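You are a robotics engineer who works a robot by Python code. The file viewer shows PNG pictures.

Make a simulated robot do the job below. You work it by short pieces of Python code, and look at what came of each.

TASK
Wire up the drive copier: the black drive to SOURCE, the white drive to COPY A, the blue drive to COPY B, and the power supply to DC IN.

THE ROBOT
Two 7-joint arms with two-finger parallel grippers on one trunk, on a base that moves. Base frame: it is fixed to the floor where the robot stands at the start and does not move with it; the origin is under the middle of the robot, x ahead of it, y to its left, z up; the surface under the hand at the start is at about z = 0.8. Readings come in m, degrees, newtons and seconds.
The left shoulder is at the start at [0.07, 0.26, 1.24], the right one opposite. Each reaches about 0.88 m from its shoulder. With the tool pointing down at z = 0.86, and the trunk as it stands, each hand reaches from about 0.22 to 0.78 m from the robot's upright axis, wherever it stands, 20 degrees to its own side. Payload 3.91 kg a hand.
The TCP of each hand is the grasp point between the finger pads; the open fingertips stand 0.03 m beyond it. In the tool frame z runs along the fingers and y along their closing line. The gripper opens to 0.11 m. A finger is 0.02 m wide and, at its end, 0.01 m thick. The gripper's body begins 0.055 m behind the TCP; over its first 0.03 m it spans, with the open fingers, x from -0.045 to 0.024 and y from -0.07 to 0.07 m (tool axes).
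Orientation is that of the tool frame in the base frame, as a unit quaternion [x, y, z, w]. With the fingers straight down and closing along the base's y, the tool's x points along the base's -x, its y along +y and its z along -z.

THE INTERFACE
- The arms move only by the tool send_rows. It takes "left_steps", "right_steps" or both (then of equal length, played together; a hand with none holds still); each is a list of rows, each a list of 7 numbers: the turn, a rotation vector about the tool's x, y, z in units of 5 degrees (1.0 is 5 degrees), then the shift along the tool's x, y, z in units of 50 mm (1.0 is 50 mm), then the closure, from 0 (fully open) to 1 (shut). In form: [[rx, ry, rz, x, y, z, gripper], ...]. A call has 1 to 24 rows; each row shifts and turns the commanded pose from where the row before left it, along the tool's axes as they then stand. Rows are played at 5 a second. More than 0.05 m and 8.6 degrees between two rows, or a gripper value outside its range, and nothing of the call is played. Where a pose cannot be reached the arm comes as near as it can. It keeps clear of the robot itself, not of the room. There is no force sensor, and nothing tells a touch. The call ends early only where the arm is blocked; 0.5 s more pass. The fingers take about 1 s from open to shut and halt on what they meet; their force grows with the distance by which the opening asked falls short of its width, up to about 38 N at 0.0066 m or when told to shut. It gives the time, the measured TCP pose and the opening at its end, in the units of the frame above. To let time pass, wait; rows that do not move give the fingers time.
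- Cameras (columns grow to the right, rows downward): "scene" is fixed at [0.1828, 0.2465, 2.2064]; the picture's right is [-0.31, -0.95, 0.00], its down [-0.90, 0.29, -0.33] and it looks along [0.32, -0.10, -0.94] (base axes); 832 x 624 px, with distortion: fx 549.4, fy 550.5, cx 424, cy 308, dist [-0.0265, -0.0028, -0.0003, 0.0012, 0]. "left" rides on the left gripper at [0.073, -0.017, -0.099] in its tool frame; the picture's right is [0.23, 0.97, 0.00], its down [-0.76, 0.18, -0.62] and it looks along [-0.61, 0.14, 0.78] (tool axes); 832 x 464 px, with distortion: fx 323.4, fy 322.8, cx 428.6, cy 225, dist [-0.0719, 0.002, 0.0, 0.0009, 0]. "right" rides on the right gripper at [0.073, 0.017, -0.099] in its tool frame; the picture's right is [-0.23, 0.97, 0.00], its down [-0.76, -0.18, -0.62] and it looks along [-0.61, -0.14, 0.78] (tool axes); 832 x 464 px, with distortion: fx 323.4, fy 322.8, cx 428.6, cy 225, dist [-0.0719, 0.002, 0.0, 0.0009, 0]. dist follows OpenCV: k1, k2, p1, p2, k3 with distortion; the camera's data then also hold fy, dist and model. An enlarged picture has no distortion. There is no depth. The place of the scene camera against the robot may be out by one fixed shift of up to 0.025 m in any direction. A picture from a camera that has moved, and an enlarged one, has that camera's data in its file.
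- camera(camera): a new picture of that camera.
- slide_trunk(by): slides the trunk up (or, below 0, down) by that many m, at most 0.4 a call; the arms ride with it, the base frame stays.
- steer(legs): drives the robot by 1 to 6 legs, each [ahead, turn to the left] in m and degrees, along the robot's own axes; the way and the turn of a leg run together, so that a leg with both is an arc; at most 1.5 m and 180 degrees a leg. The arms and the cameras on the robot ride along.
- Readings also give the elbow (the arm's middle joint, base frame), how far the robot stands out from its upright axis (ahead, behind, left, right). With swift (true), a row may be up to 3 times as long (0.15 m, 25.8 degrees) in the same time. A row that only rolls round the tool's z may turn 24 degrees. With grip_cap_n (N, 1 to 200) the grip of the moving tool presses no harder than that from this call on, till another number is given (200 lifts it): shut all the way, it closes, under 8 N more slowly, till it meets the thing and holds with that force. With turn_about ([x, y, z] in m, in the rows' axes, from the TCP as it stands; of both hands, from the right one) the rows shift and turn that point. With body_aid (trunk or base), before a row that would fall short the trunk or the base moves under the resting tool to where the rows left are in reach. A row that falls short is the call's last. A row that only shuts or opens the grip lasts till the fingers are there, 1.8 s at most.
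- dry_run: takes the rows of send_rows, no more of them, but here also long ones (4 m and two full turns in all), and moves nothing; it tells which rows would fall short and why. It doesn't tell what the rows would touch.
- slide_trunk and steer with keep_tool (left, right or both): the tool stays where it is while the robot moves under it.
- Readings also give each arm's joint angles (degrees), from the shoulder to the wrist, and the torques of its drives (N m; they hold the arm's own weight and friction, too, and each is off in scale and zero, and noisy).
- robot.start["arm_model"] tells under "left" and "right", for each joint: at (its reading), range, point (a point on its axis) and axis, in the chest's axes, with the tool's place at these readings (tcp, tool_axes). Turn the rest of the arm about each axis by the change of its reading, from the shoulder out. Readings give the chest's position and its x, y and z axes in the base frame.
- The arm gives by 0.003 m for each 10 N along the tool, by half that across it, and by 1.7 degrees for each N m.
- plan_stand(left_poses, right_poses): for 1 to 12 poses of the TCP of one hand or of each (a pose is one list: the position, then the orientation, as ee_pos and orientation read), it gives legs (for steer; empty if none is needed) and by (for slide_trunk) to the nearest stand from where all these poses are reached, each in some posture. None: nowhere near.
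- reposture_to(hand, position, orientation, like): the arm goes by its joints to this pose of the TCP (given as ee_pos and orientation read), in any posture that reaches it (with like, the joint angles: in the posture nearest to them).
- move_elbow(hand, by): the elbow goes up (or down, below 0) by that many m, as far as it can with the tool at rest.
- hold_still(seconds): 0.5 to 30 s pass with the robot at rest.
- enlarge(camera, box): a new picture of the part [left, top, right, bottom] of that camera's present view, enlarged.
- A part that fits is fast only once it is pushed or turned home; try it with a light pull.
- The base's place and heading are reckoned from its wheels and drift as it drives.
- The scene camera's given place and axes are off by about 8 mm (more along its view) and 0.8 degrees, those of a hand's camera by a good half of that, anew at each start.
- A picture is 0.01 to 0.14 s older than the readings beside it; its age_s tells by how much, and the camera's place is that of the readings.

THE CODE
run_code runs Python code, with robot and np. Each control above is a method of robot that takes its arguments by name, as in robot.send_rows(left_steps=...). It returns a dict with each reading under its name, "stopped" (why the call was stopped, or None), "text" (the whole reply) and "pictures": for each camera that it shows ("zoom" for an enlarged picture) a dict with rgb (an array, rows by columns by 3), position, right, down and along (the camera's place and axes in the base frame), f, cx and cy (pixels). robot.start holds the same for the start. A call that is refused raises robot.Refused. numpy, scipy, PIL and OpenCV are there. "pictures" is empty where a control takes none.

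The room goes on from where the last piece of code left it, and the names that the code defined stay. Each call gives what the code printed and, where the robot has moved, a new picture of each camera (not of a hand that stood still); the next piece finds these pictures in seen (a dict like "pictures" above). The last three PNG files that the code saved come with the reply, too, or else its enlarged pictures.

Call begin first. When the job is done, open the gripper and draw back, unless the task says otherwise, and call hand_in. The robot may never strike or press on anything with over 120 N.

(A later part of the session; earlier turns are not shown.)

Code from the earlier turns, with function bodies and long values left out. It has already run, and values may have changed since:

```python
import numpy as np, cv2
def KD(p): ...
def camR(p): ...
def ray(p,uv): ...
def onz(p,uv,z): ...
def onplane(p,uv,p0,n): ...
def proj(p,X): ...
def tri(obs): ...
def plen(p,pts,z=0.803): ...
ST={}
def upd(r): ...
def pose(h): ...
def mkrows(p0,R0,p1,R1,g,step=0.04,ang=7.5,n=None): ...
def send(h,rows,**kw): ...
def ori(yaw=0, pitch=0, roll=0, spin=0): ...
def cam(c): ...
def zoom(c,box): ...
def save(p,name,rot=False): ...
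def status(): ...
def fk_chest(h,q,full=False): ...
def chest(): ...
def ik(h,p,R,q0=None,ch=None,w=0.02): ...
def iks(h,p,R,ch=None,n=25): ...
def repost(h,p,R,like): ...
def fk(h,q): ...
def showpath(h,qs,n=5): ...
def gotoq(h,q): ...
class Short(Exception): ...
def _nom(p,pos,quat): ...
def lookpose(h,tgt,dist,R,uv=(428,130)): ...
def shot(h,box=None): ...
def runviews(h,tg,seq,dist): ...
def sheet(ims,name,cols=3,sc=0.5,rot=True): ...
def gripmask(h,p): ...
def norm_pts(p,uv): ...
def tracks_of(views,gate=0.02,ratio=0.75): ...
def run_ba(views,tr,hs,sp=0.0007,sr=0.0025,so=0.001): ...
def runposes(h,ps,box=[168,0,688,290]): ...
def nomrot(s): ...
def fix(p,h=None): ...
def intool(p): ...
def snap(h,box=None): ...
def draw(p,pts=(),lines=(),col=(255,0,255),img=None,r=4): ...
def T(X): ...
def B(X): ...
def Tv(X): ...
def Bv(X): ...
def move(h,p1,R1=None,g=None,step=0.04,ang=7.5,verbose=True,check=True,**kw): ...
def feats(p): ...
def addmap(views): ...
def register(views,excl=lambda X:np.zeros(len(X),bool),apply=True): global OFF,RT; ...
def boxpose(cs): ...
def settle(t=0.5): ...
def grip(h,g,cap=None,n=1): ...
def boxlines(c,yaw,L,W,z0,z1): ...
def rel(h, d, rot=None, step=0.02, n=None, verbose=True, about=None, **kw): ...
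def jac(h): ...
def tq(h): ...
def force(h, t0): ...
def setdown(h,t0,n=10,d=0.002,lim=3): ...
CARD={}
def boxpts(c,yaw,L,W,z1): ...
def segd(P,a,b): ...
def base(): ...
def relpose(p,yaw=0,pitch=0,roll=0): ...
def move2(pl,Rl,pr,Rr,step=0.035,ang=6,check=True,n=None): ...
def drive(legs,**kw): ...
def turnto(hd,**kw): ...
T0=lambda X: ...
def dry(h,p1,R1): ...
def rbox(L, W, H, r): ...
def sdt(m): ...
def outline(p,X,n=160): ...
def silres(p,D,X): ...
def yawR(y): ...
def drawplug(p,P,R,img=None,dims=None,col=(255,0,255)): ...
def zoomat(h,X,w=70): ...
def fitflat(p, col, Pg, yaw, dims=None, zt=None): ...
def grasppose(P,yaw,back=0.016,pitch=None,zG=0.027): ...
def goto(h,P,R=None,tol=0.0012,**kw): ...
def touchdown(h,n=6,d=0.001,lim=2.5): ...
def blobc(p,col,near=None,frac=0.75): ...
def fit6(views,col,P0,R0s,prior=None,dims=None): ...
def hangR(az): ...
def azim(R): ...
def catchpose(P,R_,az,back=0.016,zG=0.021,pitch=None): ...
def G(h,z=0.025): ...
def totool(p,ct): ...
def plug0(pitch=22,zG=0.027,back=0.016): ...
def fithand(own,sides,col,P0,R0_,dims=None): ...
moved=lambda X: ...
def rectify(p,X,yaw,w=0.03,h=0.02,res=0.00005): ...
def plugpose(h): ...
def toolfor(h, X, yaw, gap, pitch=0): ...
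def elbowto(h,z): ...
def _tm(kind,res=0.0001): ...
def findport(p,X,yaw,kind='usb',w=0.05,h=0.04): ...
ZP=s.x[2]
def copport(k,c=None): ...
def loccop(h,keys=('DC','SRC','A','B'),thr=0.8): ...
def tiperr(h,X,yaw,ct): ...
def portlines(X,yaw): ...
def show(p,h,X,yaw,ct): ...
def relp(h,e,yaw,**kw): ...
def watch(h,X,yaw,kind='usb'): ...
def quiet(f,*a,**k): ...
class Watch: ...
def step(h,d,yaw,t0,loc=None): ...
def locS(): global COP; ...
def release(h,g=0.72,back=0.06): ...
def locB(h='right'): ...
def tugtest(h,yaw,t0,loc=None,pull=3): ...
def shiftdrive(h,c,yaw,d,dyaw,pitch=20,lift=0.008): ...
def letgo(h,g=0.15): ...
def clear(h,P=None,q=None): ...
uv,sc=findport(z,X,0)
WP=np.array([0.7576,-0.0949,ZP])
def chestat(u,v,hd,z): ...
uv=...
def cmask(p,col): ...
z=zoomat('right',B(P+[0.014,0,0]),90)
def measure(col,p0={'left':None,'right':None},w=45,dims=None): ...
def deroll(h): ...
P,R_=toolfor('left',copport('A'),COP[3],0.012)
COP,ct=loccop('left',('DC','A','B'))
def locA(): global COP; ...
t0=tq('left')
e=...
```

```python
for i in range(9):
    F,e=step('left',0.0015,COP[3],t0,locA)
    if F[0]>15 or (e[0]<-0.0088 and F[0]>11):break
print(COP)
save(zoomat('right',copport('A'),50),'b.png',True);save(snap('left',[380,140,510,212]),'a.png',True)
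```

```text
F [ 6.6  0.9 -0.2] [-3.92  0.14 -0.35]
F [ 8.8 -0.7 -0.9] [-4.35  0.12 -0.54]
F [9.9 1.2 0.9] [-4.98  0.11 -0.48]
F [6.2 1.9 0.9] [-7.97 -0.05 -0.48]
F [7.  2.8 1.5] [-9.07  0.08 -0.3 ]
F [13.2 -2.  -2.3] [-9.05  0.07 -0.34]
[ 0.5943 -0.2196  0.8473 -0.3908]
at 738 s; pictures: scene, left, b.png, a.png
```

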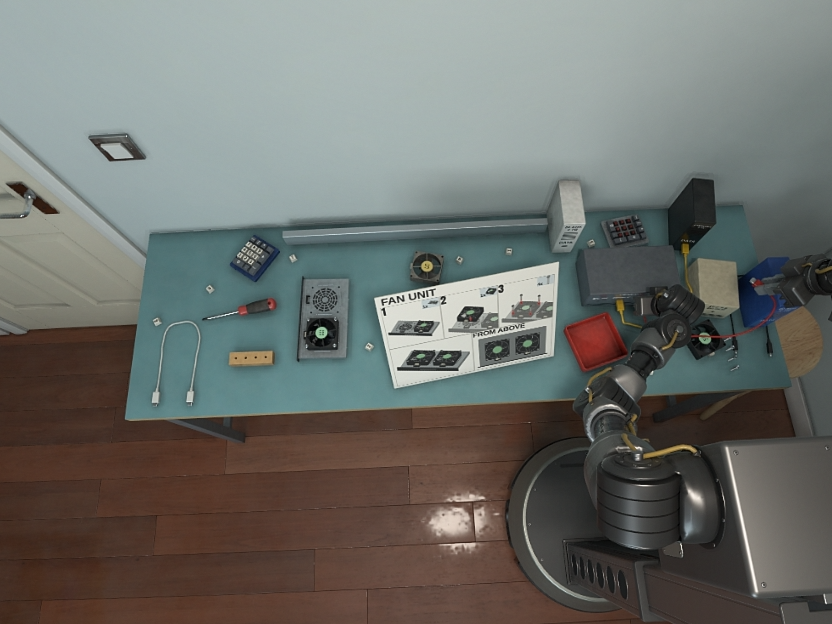

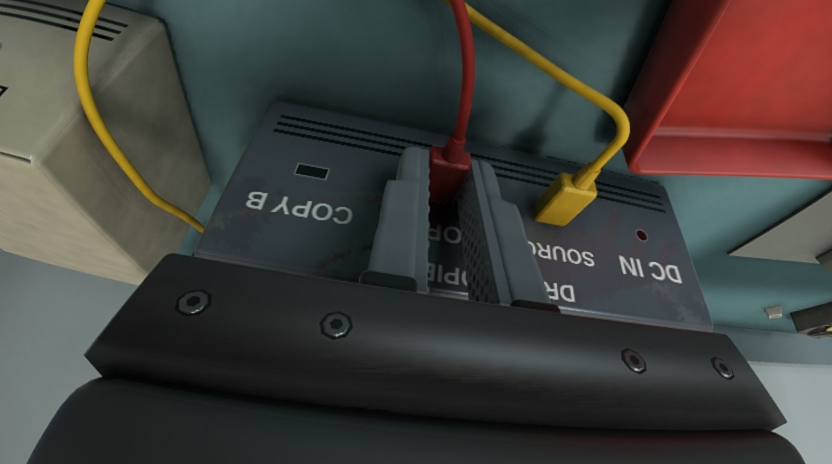

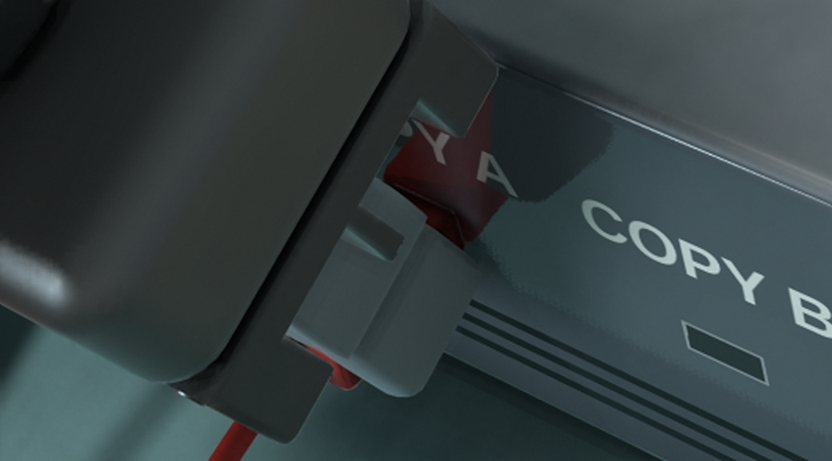

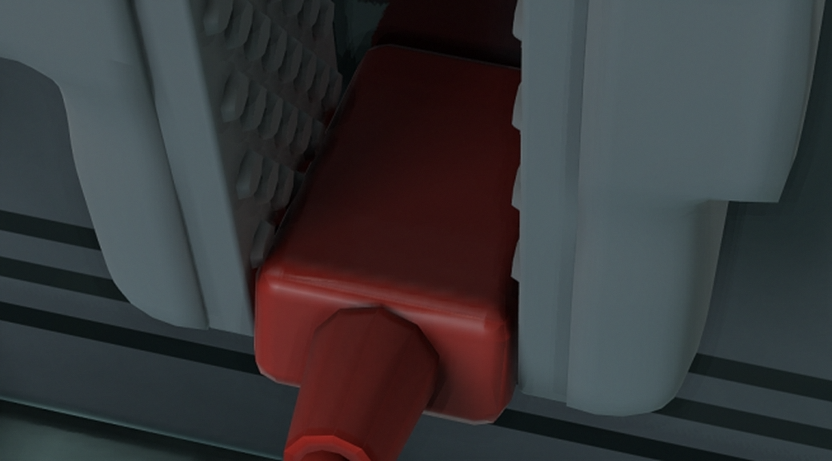

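```python
tugtest('left',COP[3],t0,locA)
F,e=step('left',0.003,COP[3],t0,locA)
F,e=step('left',-0.002,COP[3],t0,locA)
release('left',g=0.72,back=0.07)
save(zoomat('right',copport('A')-Bv([0.012,0,0]),40),'b.png',True);save(zoomat('left',copport('A')-Bv([0.012,0,0]),70),'a.png',True)
```

```text
F [ 4.4 -0.3 -1. ] [-8.92  0.01 -0.49]
F [-1.6  2.6  2.6] [-8.91 -0.   -0.51]
F [-3.1  1.6  0.2] [-8.96  0.03 -0.45]
F [ 1.7 -0.8 -2.4] [-9.    0.04 -0.42]
F [5.6 1.5 0.1] [-9.07  0.08 -0.34]
F [-0.9  4.6  3.1] [-8.95  0.01 -0.45]
left width 0.0307 None
left at T [ 0.5467 -0.2755  0.9394] err mm [ 0.5 -0.5  1.5] deg [-0.  -0.1  0. ] w 0.0307 q [ 24  -5 -54  83  15 -88  39]
at 746 s; pictures: scene, left, b.png, a.png
```

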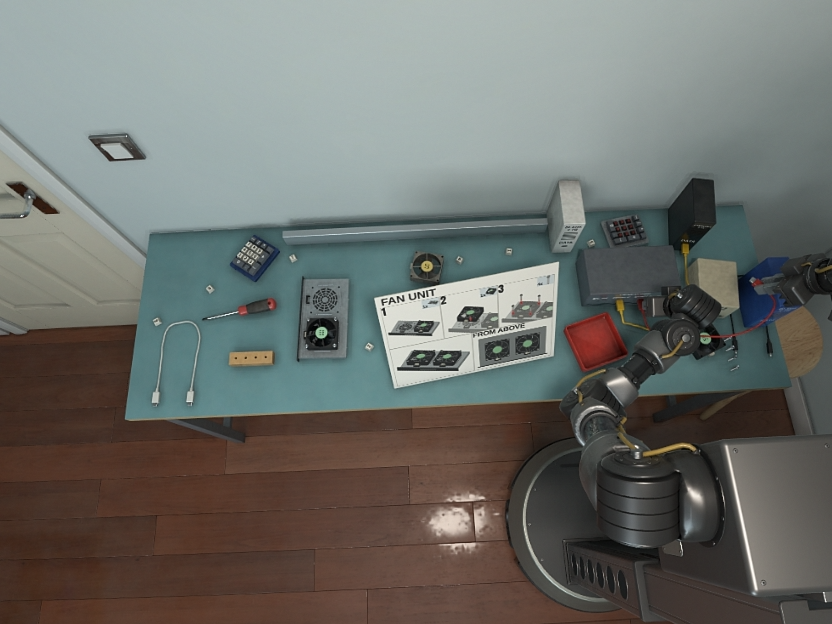

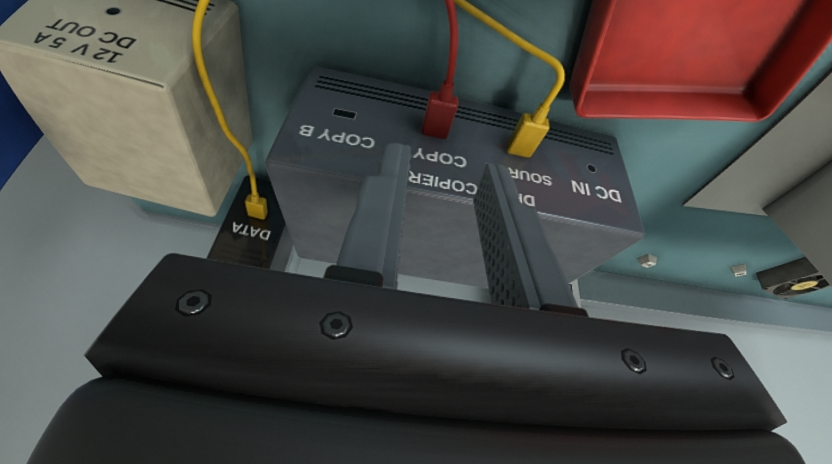

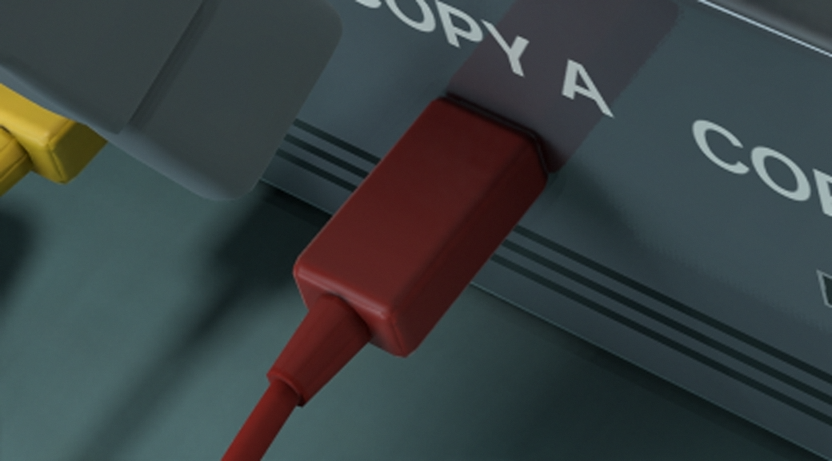

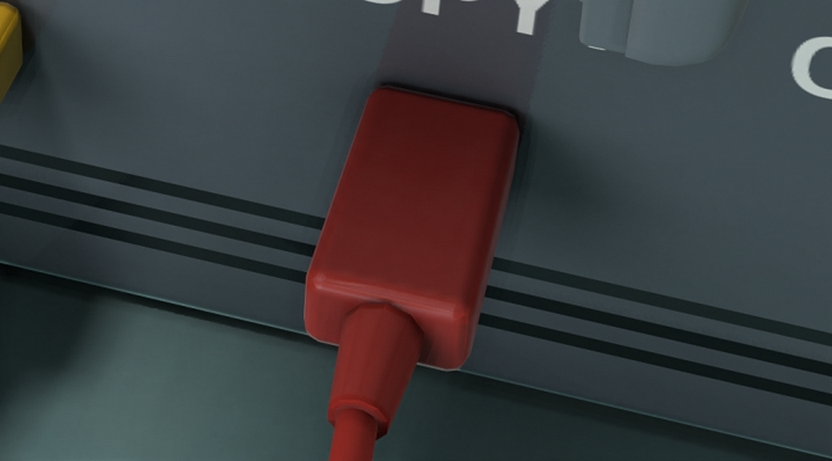

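```python
move('left',B([0.50,-0.19,1.02]),ori(0,30));print(clear('left'))
move('left',B([0.38,-0.02,1.0]),ori(10,30));print(clear('left'))
status()
print(dry('right',B([0.50,-0.30,1.12]),ori(30,35)))
```

```text
left at T [ 0.5001 -0.1902  1.0174] err mm [ 0.1 -0.2 -2.6] deg [ 0.1 -0.   0.3] w 0.0307 q [  28   14  -67  114   18 -100   50]
{'upper': 213, 'fore': 223, 'wrist': 215, 'body': 141, 'cam': 249, 'fing': 145}
left at T [ 0.3804 -0.0203  1.0008] err mm [ 0.4 -0.3  0.8] deg [-0.2 -0.  -0.2] w 0.0307 q [ 22  46 -78 138   7 -96  84]
{'upper': 279, 'fore': 287, 'wrist': 241, 'body': 192, 'cam': 272, 'fing': 137}
left [ 0.3804 -0.0203  1.0008] 0.0307 [22.3, 45.8, -77.8, 137.7, 6.7, -96.2, 83.7] elbow [0.2287 0.27   1.1582]
right [ 0.5205 -0.4507  1.1086] 0.0156 [88.3, 42.4, -101.4, 122.5, -63.7, -20.0, 125.1] elbow [ 0.4082 -0.7361  1.4036]
[-0.0028, -0.2399, -13.7] [-0.0005, -0.2418, 1.4202] [-0.931, 0.009] [0.519, 0.284, 0.582, 0.564]
every row is in reach
at 749 s; pictures: scene, left
```

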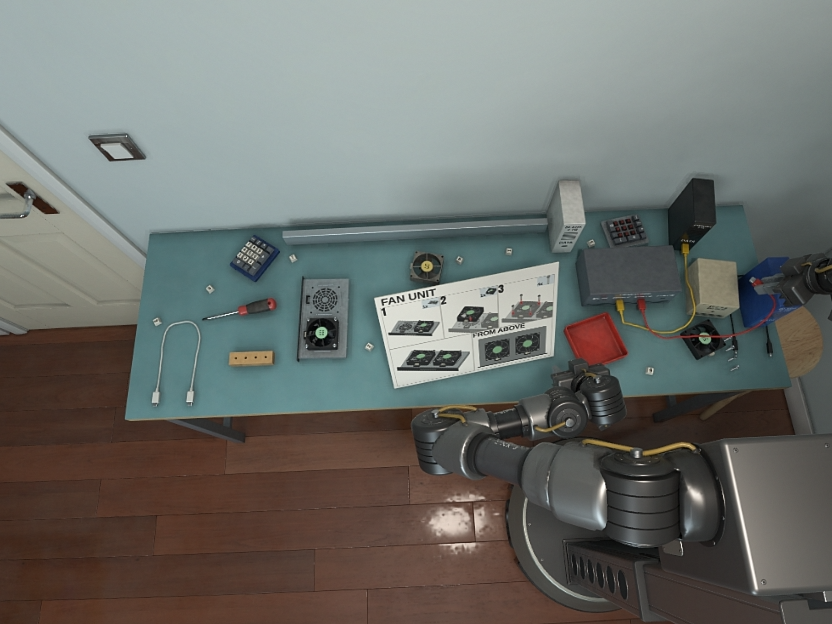

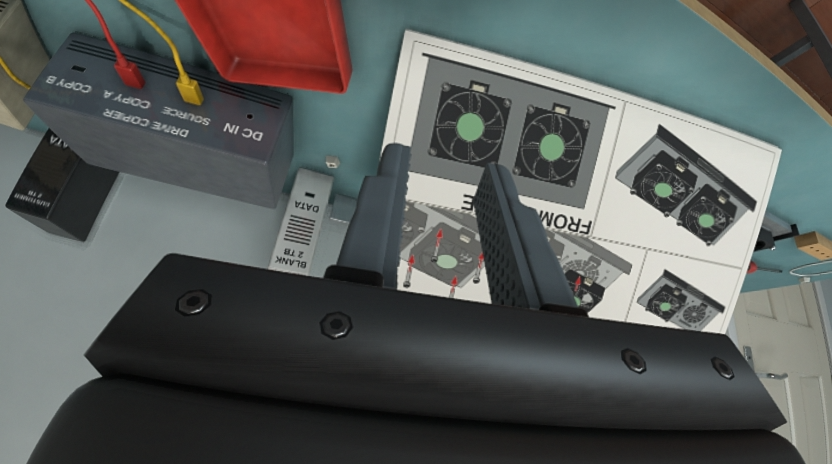

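```python
move('right',B([0.54,-0.27,1.12]),ori(55,35),step=0.02,ang=5);print(clear('right'))
drive([[0,25],[0.06,0]],keep_tool='right');print(clear('right'),clear('left'))
status()
```

```text
right at T [ 0.5375 -0.2694  1.1201] err mm [-2.5  0.6  0.1] deg [-0.1 -0.2  0.4] w 0.0156 q [ 83  24 -98 115 -51 -28 113]
{'upper': 646, 'fore': 446, 'wrist': 334, 'body': 277, 'cam': 369, 'fing': 237}
base [ 0.069 -0.233 25.235] None
{'upper': 578, 'fore': 425, 'wrist': 331, 'body': 274, 'cam': 365, 'fing': 233} {'upper': 454, 'fore': 375, 'wrist': 304, 'body': 234, 'cam': 324, 'fing': 197}
left [0.2772 0.1172 1.0016] 0.0307 [22.3, 45.6, -77.7, 137.7, 6.6, -96.8, 83.7] elbow [0.0169 0.3134 1.1603]
right [ 0.539  -0.2636  1.1197] 0.0156 [82.7, 55.1, -102.6, 143.5, -56.2, -44.9, 133.4] elbow [ 0.5823 -0.6006  1.3832]
[0.0285, -0.2418, 11.8] [0.0272, -0.237, 1.4208] [-0.929, 0.011] [0.444, 0.284, 0.581, 0.624]
at 757 s; pictures: scene, right, left
```

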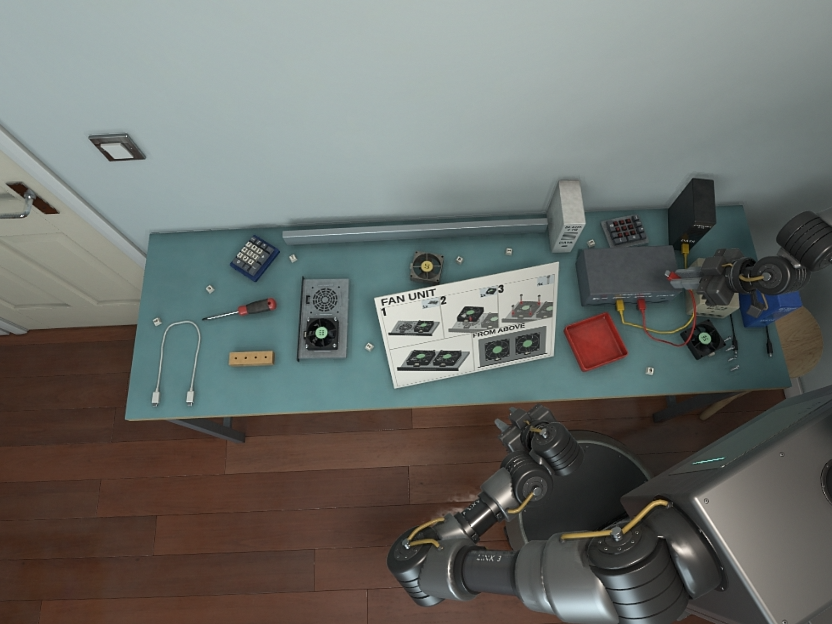

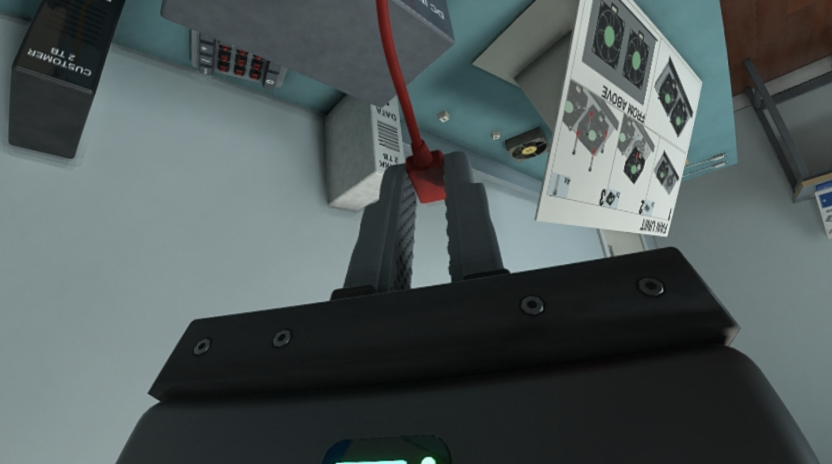

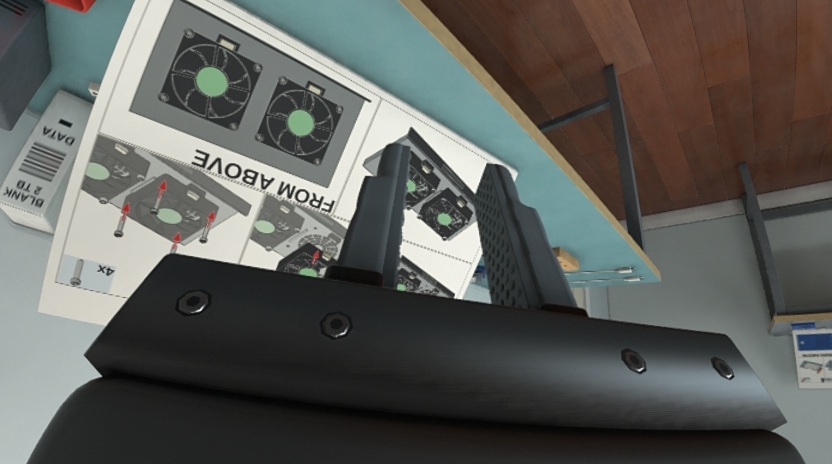

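```python
pL=snap('left');pR=snap('right')
moved2=lambda X:moved(X)|((X[:,0]>0.74)&(X[:,1]>-0.15)&(X[:,1]<-0.06))
x=register([pL,pR],moved2)
move('right',B([0.56,-0.17,1.05]),ori(38,45),step=0.02,ang=5);print(clear('right'))
elbowto('right',1.10);print(clear('right'))
```

```text
register: matches 149 inliers 58 shift mm [-3.2  1. ] deg 0.63 span [0.37 0.63 0.15]
right at T [ 0.561  -0.1703  1.0509] err mm [ 1.  -0.3  0.9] deg [ 0.1 -0.  -0.1] w 0.0156 q [  70   34 -105  127  -53  -71  147]
{'upper': 459, 'fore': 289, 'wrist': 220, 'body': 156, 'cam': 236, 'fing': 120}
right elbow [ 0.4307 -0.4993  1.0986] [ 20  25 -32 126 -78 -76 108] None
{'upper': 453, 'fore': 305, 'wrist': 221, 'body': 157, 'cam': 237, 'fing': 121}
at 761 s; pictures: scene, right
```

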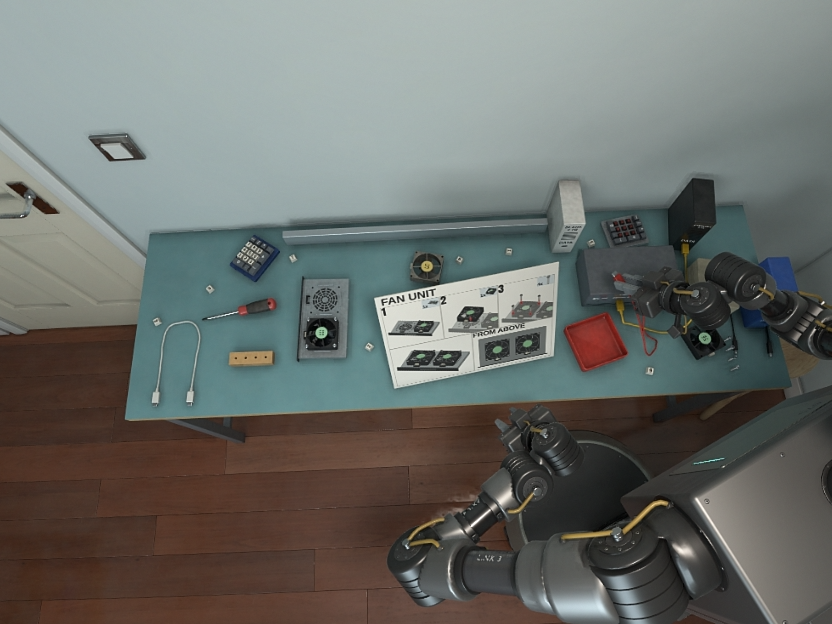

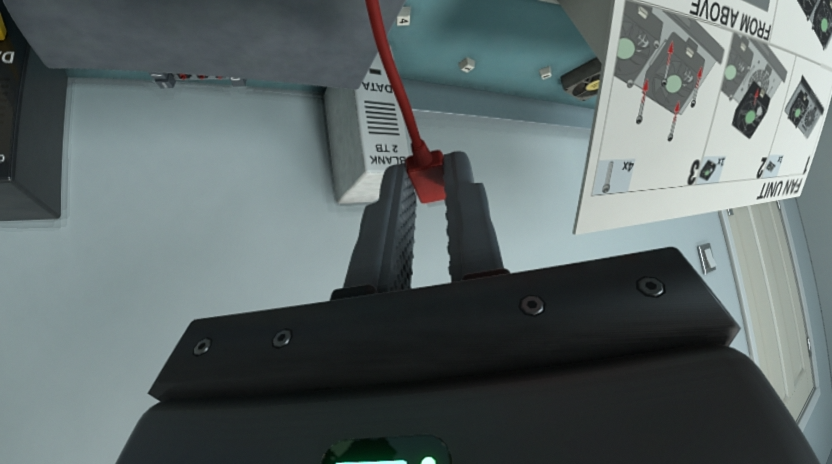

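```python
r=upd(robot.slide_trunk(by=-0.08,keep_tool='right'));print(r['stopped'],clear('left'))
def pre(h,wps,P=None):
    q=np.array(ST[h+'_joint angles'])
    for p_,R_ in wps:
        q,e,m,pts=ik(h,p_,R_,q,w=0.1);print(T(p_).round(3),q.round().astype(int),round(e,2),round(m),T(pts[3]).round(2),clear(h,P,q))
Pf,Rf=toolfor('right',B(WP),0,0.012)
wps=[(B([0.58,-0.14,0.99]),ori(15,30)),(B([0.66,-0.12,0.96]),ori(5,24)),(Pf+[0,0,0.06],Rf),(Pf,Rf),(toolfor('right',B(WP),0,-0.009))]
pre('right',wps);print(dry('right',*wps[0]))
```

```text
None {'upper': 447, 'fore': 371, 'wrist': 300, 'body': 230, 'cam': 320, 'fing': 193}
[ 0.58 -0.14  0.99] [ 20  18 -50 109  13 -94  47] 0.0 21 [ 0.41 -0.45  1.08] {'upper': 412, 'fore': 225, 'wrist': 134, 'body': 60, 'cam': 155, 'fing': 96}
[ 0.66 -0.12  0.96] [ 24   7 -32  88  -4 -90  54] 0.0 25 [ 0.41 -0.38  1.09] {'upper': 347, 'fore': 154, 'wrist': 69, 'body': 35, 'cam': 74, 'fing': 92}
[ 0.709 -0.095  0.933] [ 38   6 -35  64 -37 -78  91] 0.0 29 [ 0.48 -0.35  1.14] {'upper': 308, 'fore': 124, 'wrist': 45, 'body': 26, 'cam': 29, 'fing': 113}
[ 0.709 -0.095  0.873] [ 40   6 -46  52 -28 -65  91] 0.0 29 [ 0.48 -0.34  1.14] {'upper': 301, 'fore': 109, 'wrist': 41, 'body': 55, 'cam': 38, 'fing': 138}
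[ 0.73  -0.095  0.873] [ 43   5 -46  45 -27 -62  88] 0.0 28 [ 0.49 -0.33  1.16] {'upper': 290, 'fore': 109, 'wrist': 49, 'body': 73, 'cam': 50, 'fing': 155}
every row is in reach
at 762 s; pictures: scene
```

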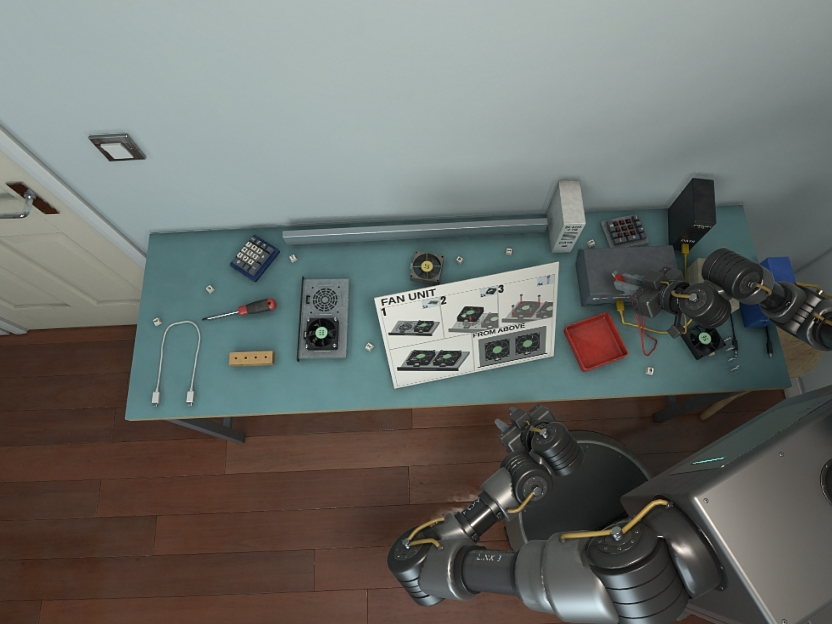

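```python
r=upd(robot.slide_trunk(by=-0.025,keep_tool='right'))
move('right',*wps[0],step=0.015,ang=4);print(clear('right'))
move('right',*wps[1],step=0.015,ang=4);settle();print(clear('right'),T(ST['right_elbow']))
z=zoomat('right',B(WP),80);uv,sc=findport(z,B(WP),0);print(sc,T(onz(z,uv,ZP)));OBS=[(z,uv)];save(z,'a.png',True)
```

```text
Traceback (most recent call last):
  File "code158", line 2, in <module>
    move('right',*wps[0],step=0.015,ang=4);print(clear('right'))
    ~~~~^^^^^^^^^^^^^^^^^^^^^^^^^^^^^^^^^^
Short: right hand would fall short: row 1, 2, 3, 4 (row 1: joint 5, 7 at its end (1 is at the shoulder); short by 0.012 m and 5.0 degrees; another posture of the arm reaches the last pose; with body_aid the robot looks for a place from which the rows are in reach)
at 764 s; pictures: scene, left
```

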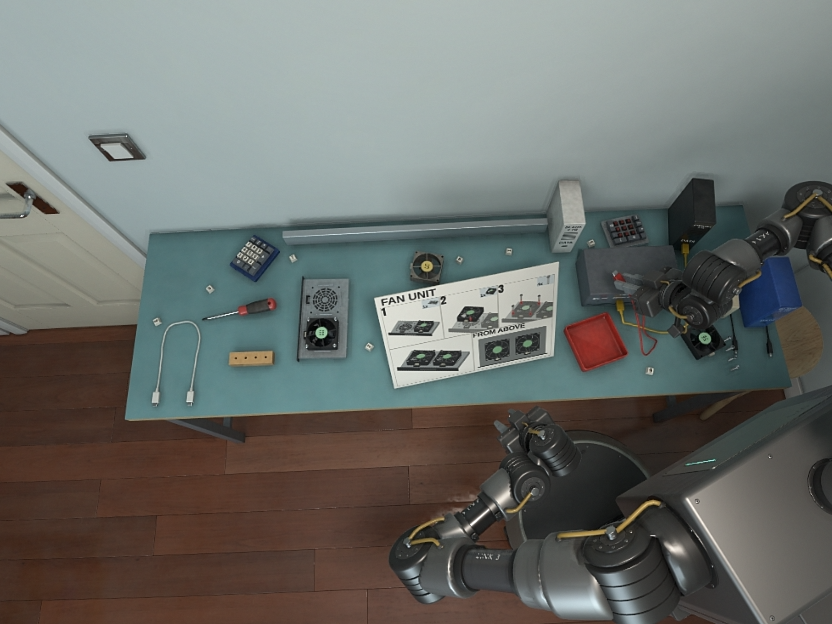

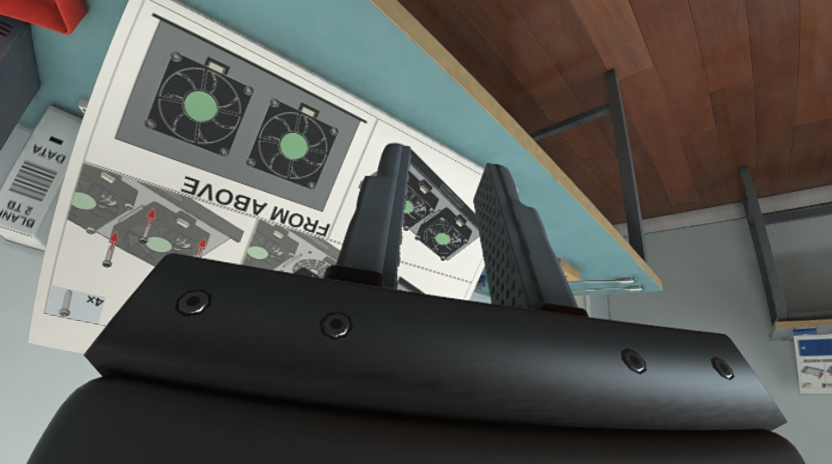

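```python
status();print(clear('right'))
for P,R_ in(([0.57,-0.16,1.0],ori(38,48)),([0.58,-0.15,0.99],ori(38,50))): print(dry('right',B(P),R_)[:200])
```

```text
left [0.2808 0.1169 0.9749] 0.0307 [22.3, 45.5, -77.6, 137.6, 6.5, -96.8, 83.7] elbow [0.0246 0.3155 1.1301]
right [ 0.5628 -0.1708  1.051 ] 0.0156 [69.2, 30.2, -95.2, 130.0, -84.1, -68.8, 173.0] elbow [ 0.5955 -0.4469  1.2698]
[0.0284, -0.2418, 11.8] [0.0274, -0.2371, 1.3941] [-0.903, 0.037] [0.504, 0.284, 0.581, 0.489]
{'upper': 421, 'fore': 279, 'wrist': 219, 'body': 155, 'cam': 235, 'fing': 121}
every row is in reach
every row is in reach
at 764 s; pictures: scene
```

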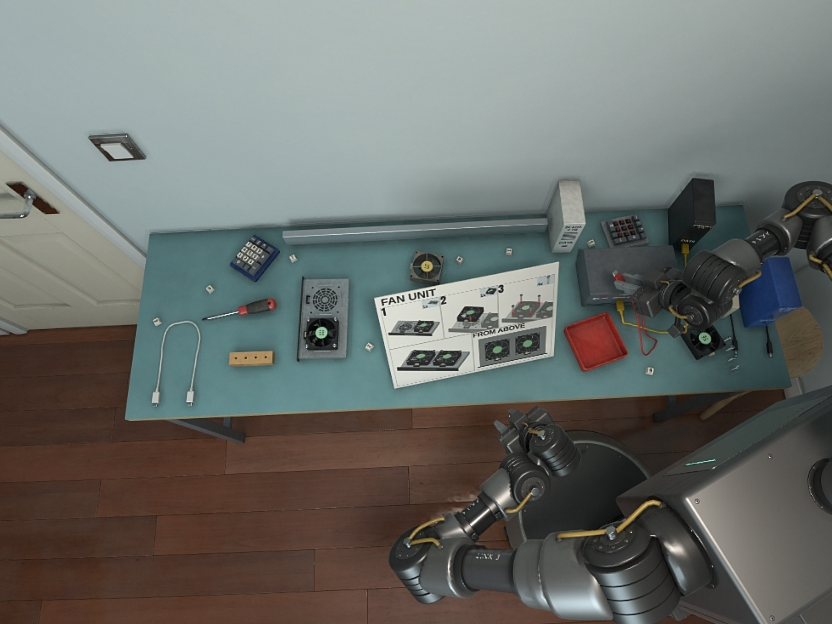

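```python
move('right',B([0.58,-0.15,0.99]),ori(35,50),step=0.015,ang=4);print(clear('right'))
elbowto('right',1.09);print(clear('right'))
move('right',*wps[0],step=0.015,ang=4);print(clear('right'),T(ST['right_elbow']))
```

```text
right at T [ 0.5794 -0.15    0.989 ] err mm [-0.6 -0.  -1. ] deg [ 0.  -0.   0.1] w 0.0156 q [  76   29 -132  118    9  -73  110]
{'upper': 426, 'fore': 267, 'wrist': 177, 'body': 107, 'cam': 185, 'fing': 97}
right elbow [ 0.4451 -0.5368  1.0896] [ 24  33 -70 118  31 -68  34] None
{'upper': 481, 'fore': 282, 'wrist': 176, 'body': 107, 'cam': 185, 'fing': 95}
right at T [ 0.5806 -0.1401  0.988 ] err mm [ 0.6 -0.1 -2. ] deg [-0.   0.2 -0.3] w 0.0156 q [ 27  20 -60 112  35 -99  35]
{'upper': 398, 'fore': 217, 'wrist': 134, 'body': 60, 'cam': 155, 'fing': 98} [ 0.4425 -0.4517  1.0742]
at 771 s; pictures: scene, right
```

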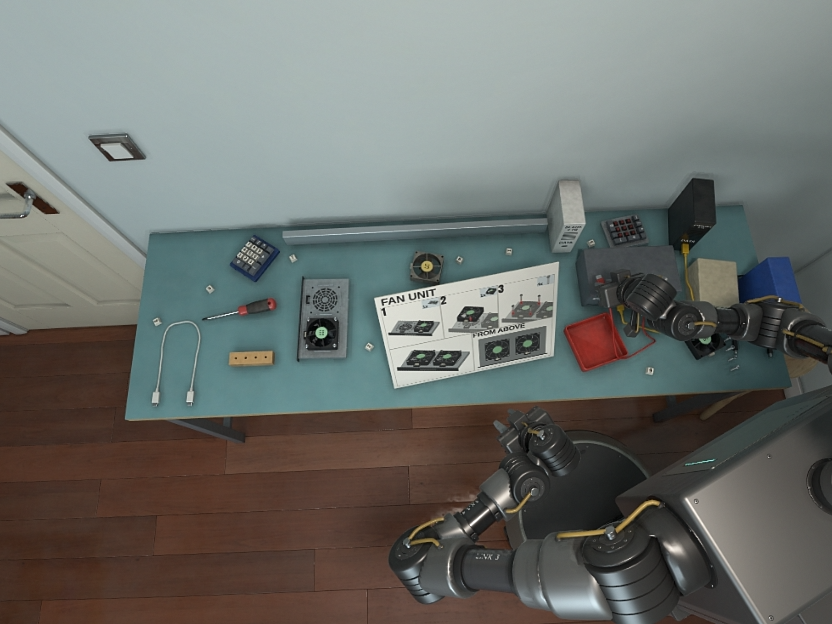

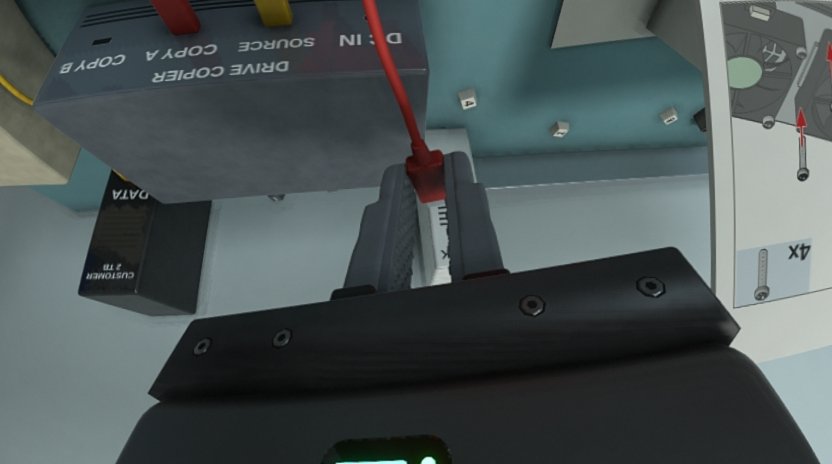

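```python
p=snap('right');save(draw(p,lines=[[B(CARD['BR']),B(CARD['TR'])]]),'b.png',True)
move('right',*wps[1],step=0.015,ang=4);settle();print(clear('right'),T(ST['right_elbow']))
r=upd(robot.slide_trunk(by=-0.06,keep_tool='right'));print(r['stopped']);status();print(clear('right'))
z=zoomat('right',B(WP),80);uv,sc=findport(z,B(WP),0);print(sc,T(onz(z,uv,ZP)));OBS=[(z,uv)];save(z,'a.png',True)
```

```text
right at T [ 0.658  -0.1226  0.9616] err mm [-2.  -2.6  1.6] deg [ 0.1 -0.3  0.1] w 0.0156 q [ 27   7 -42  90  35 -94  24]
{'upper': 333, 'fore': 136, 'wrist': 72, 'body': 37, 'cam': 77, 'fing': 93} [ 0.4258 -0.3771  1.0673]
None
left [0.2815 0.1184 0.9131] 0.0307 [22.3, 45.6, -77.8, 137.5, 6.4, -96.5, 83.9] elbow [0.0247 0.3187 1.0721]
right [ 0.6587 -0.1214  0.9623] 0.0156 [32.6, 10.2, -45.4, 96.9, 35.6, -104.5, 26.8] elbow [ 0.4538 -0.3812  1.0291]
[0.0284, -0.2418, 11.8] [0.0269, -0.2359, 1.3337] [-0.843, 0.097] [0.608, 0.284, 0.581, 0.378]
{'upper': 317, 'fore': 128, 'wrist': 70, 'body': 35, 'cam': 75, 'fing': 92}
0.920006275177002 [ 0.7614 -0.0957  0.8454]
at 775 s; pictures: scene, right, left, b.png, a.png
```

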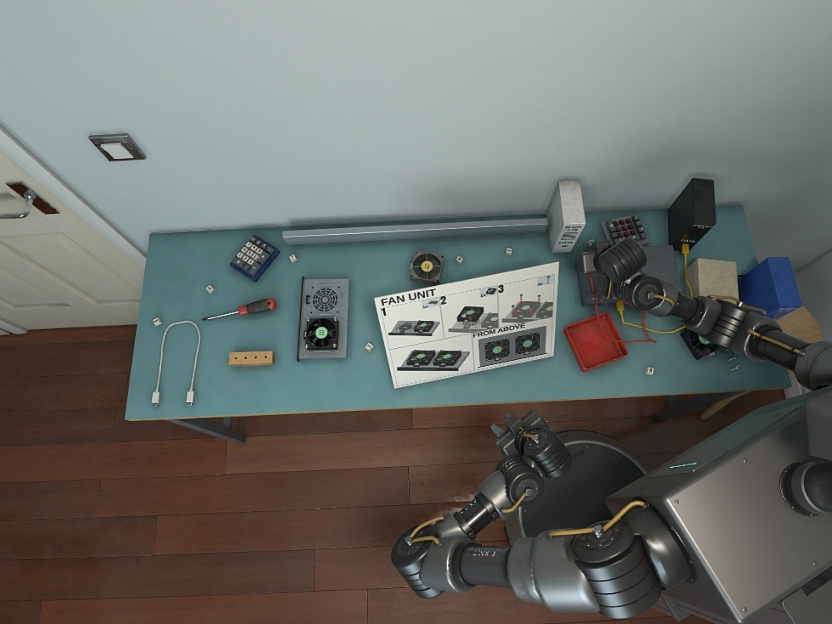

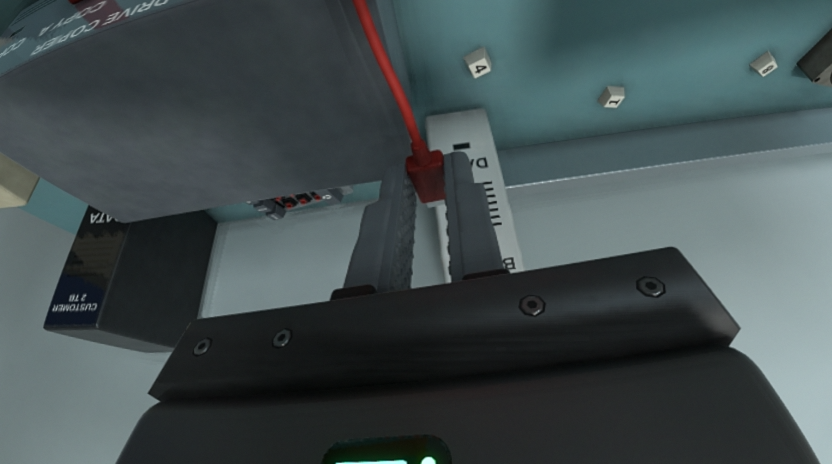

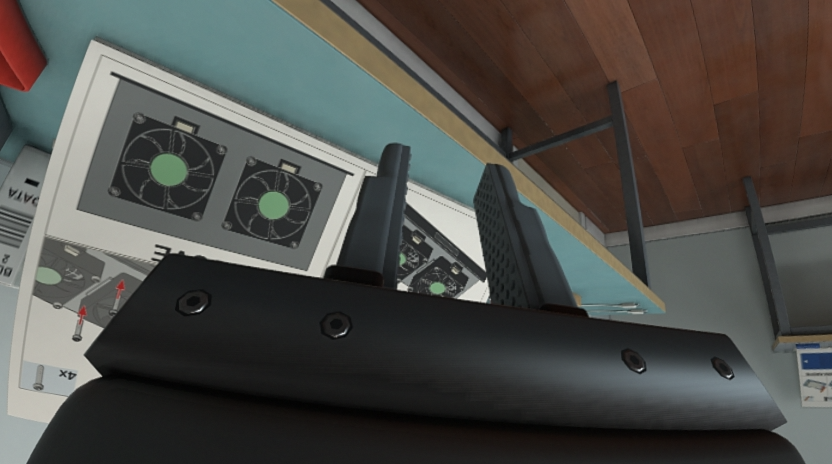

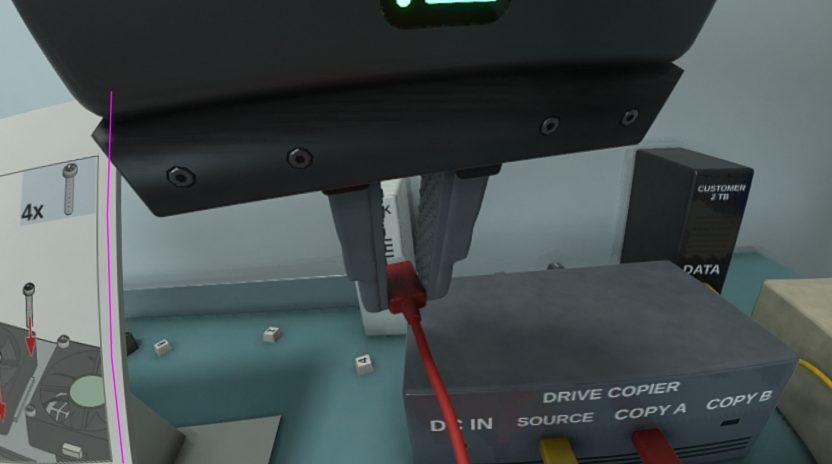

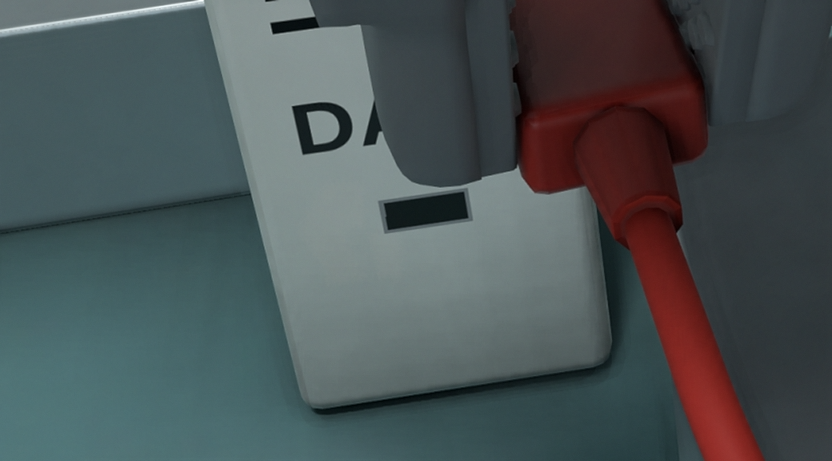

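```python
WP=np.array([0.760,-0.0957,ZP])
Pf,Rf=toolfor('right',B(WP),0,0.010)
move('right',Pf+Bv([0,-0.018,0.085]),Rf,step=0.015,ang=4);settle();print(clear('right'))
z=zoomat('right',B(WP),80);uv,sc=findport(z,B(WP),0);print(sc,T(onz(z,uv,ZP)));OBS.append((z,uv));save(z,'a.png',True)
move('right',Pf+Bv([0,0,0.06]),Rf,step=0.01,ang=4);settle();print(clear('right'))
z=zoomat('right',B(WP),80);uv,sc=findport(z,B(WP),0);print(sc,T(onz(z,uv,ZP)));OBS.append((z,uv));save(z,'b.png',True)
```

```text
right at T [ 0.7124 -0.1132  0.9566] err mm [-0.5  0.5 -0.9] deg [-0.2  0.   0.3] w 0.0156 q [  36    5  -37   83   34 -100   23]
{'upper': 281, 'fore': 92, 'wrist': 66, 'body': 34, 'cam': 48, 'fing': 117}
0.9454938769340515 [ 0.761  -0.0969  0.8454]
right at T [ 0.7149 -0.0956  0.9339] err mm [1.9 0.1 1.4] deg [-0.2  0.  -0.4] w 0.0156 q [ 36   2 -36  77  34 -95  24]
{'upper': 266, 'fore': 73, 'wrist': 47, 'body': 31, 'cam': 30, 'fing': 117}
0.8869025707244873 [ 0.7589 -0.0964  0.8454]
at 778 s; pictures: scene, right, a.png, b.png
```

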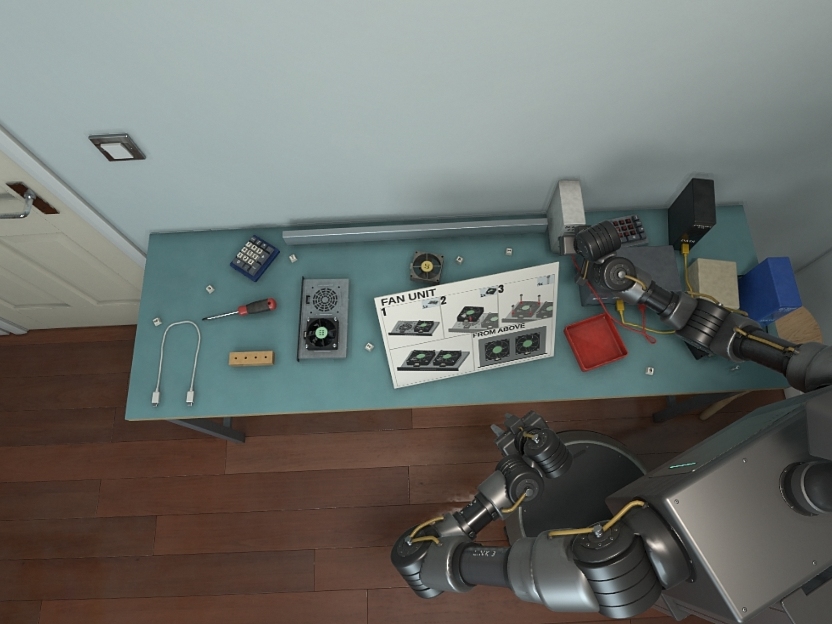

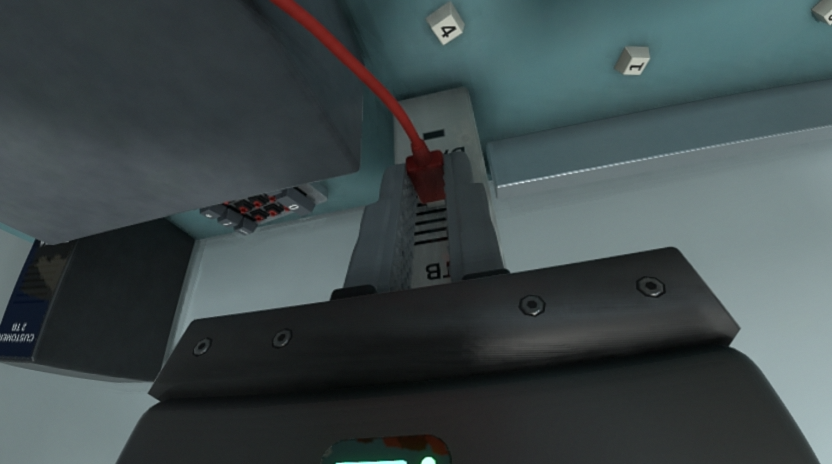

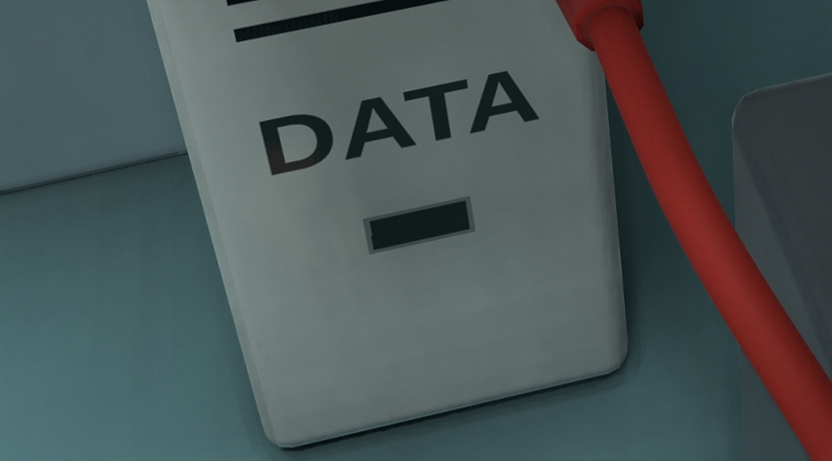

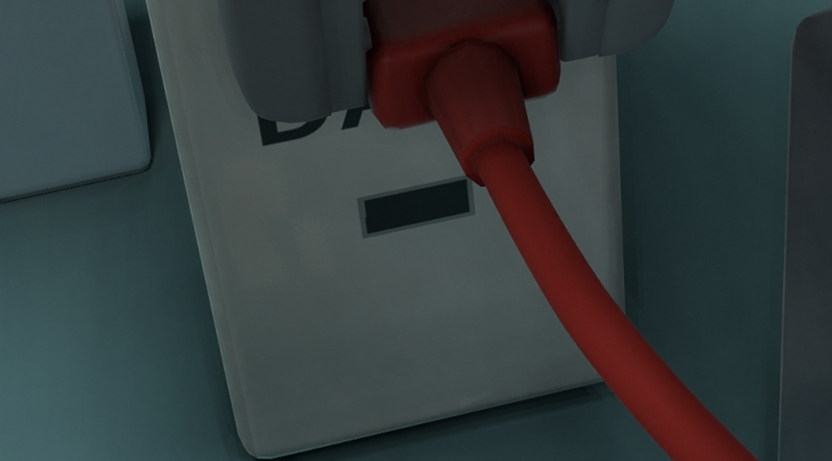

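```python
X,e=tri(OBS);print(T(X),e)
WP=np.array([0.7604,-0.0963,ZP])
Pf,Rf=toolfor('right',B(WP),0,0.012)
goto('right',Pf,Rf,step=0.01);print(clear('right'),T(ST['right_elbow']))
z=zoomat('right',B(WP),70);e,a=tiperr('right',B(WP),0,z['ctool']);save(show(z,'right',B(WP),0,z['ctool']),'a.png',True)
```

```text
[('__init__', "    def __init__(s,h,X,w=60):\n        c=proj(snap(h),X);s.h=h;s.box=[c[0]-w,c[1]-w*.555,c[0]+w,c[1]+w*.555];s.p=snap(h,s.box);s.d=np.linalg.norm(X-s.p['position'])\n        u=proj(s.p,X).astype(int);s.sl=(slice(max(u[1]-60,0),u[1]+60),slice(max(u[0]-80,0),u[0]+80))\n"), ('__call__', "    def __call__(s):\n        g=lambda p:cv2.cvtColor(p['rgb'],cv2.COLOR_RGB2GRAY)\n        c=cv2.matchTemplate(g(snap(s.h,s.box)),g(s.p)[s.sl],cv2.TM_CCOEFF_NORMED);y,x=np.unravel_index(c.argmax(),c.shape)\n        return np.array([x-s.sl[1].start,y-s.sl[0].start])*s.d/s.p['f']*1000\n")]
[ 0.7582 -0.0964  0.8476] [0.0005484585978443982, 0.0008347530456333075, 0.0010751270669399863]
right at T [ 0.7117 -0.096   0.8723] err mm [ 0.3  0.3 -0.2] w 0.0156 q [ 32  -2 -32  69  32 -83  23]
{'upper': 262, 'fore': 65, 'wrist': 42, 'body': 58, 'cam': 40, 'fing': 141} [ 0.4297 -0.3148  1.0239]
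  port - tip (along, left, up) mm [10.63 -1.1   0.88] plug angles [-0.3 -0.3  0.3]
at 782 s; pictures: scene, right, a.png
```

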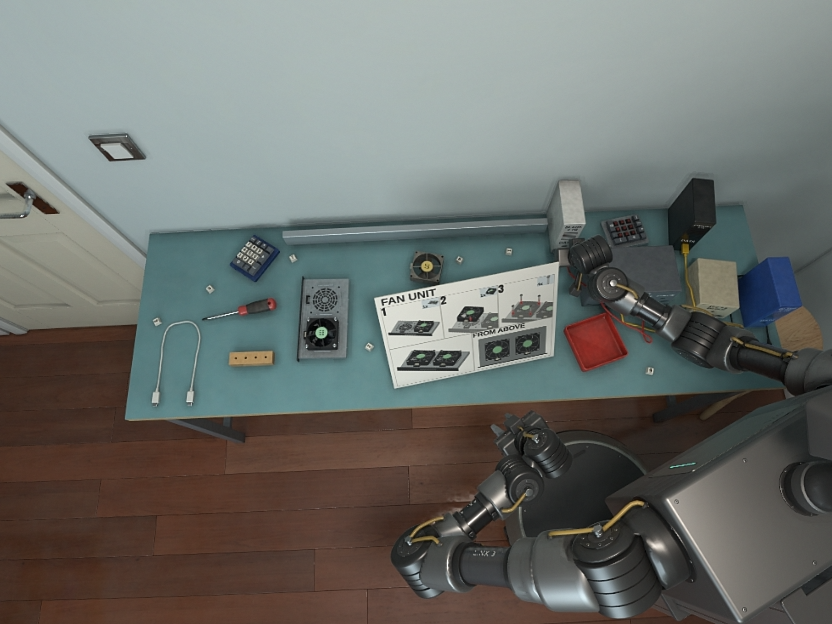

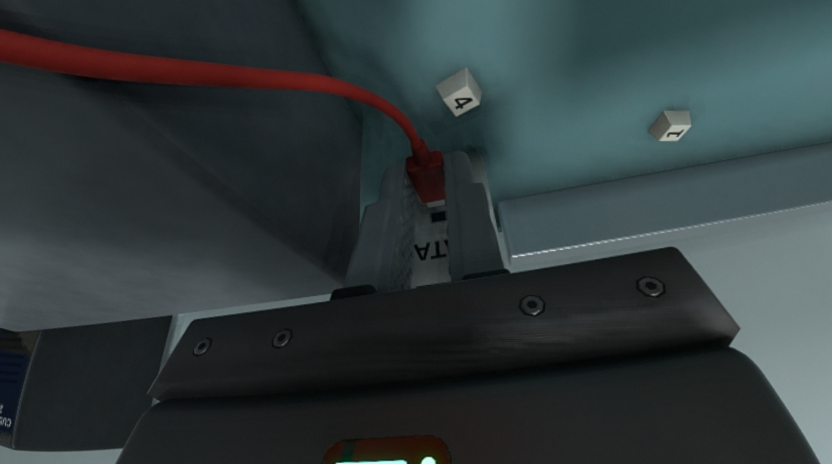

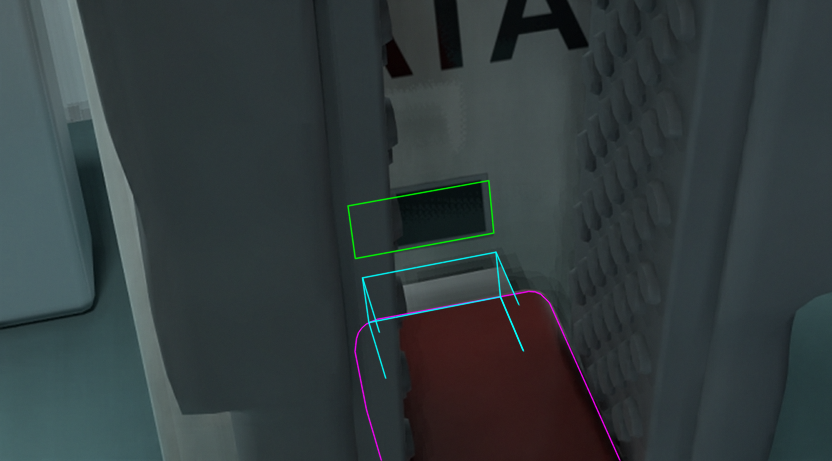

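```python
relp('right',[0.0065,-0.00045,0.0008],0,n=2);settle()
ims=[]
def locW(h='right'):
    z=zoomat(h,B(WP),70);ims.append(show(z,h,B(WP),0,z['ctool'])[100:400,250:600]);return quiet(tiperr,h,B(WP),0,z['ctool'])[0]
print((locW()*1000).round(2))
z=snap('right',[400,185,470,224]);save(show(z,'right',B(WP),0,z['ctool']),'a.png',True);save(z,'b.png',True)
```

```text
[ 5.3   0.19 -0.72]
at 784 s; pictures: scene, right, a.png, b.png
```

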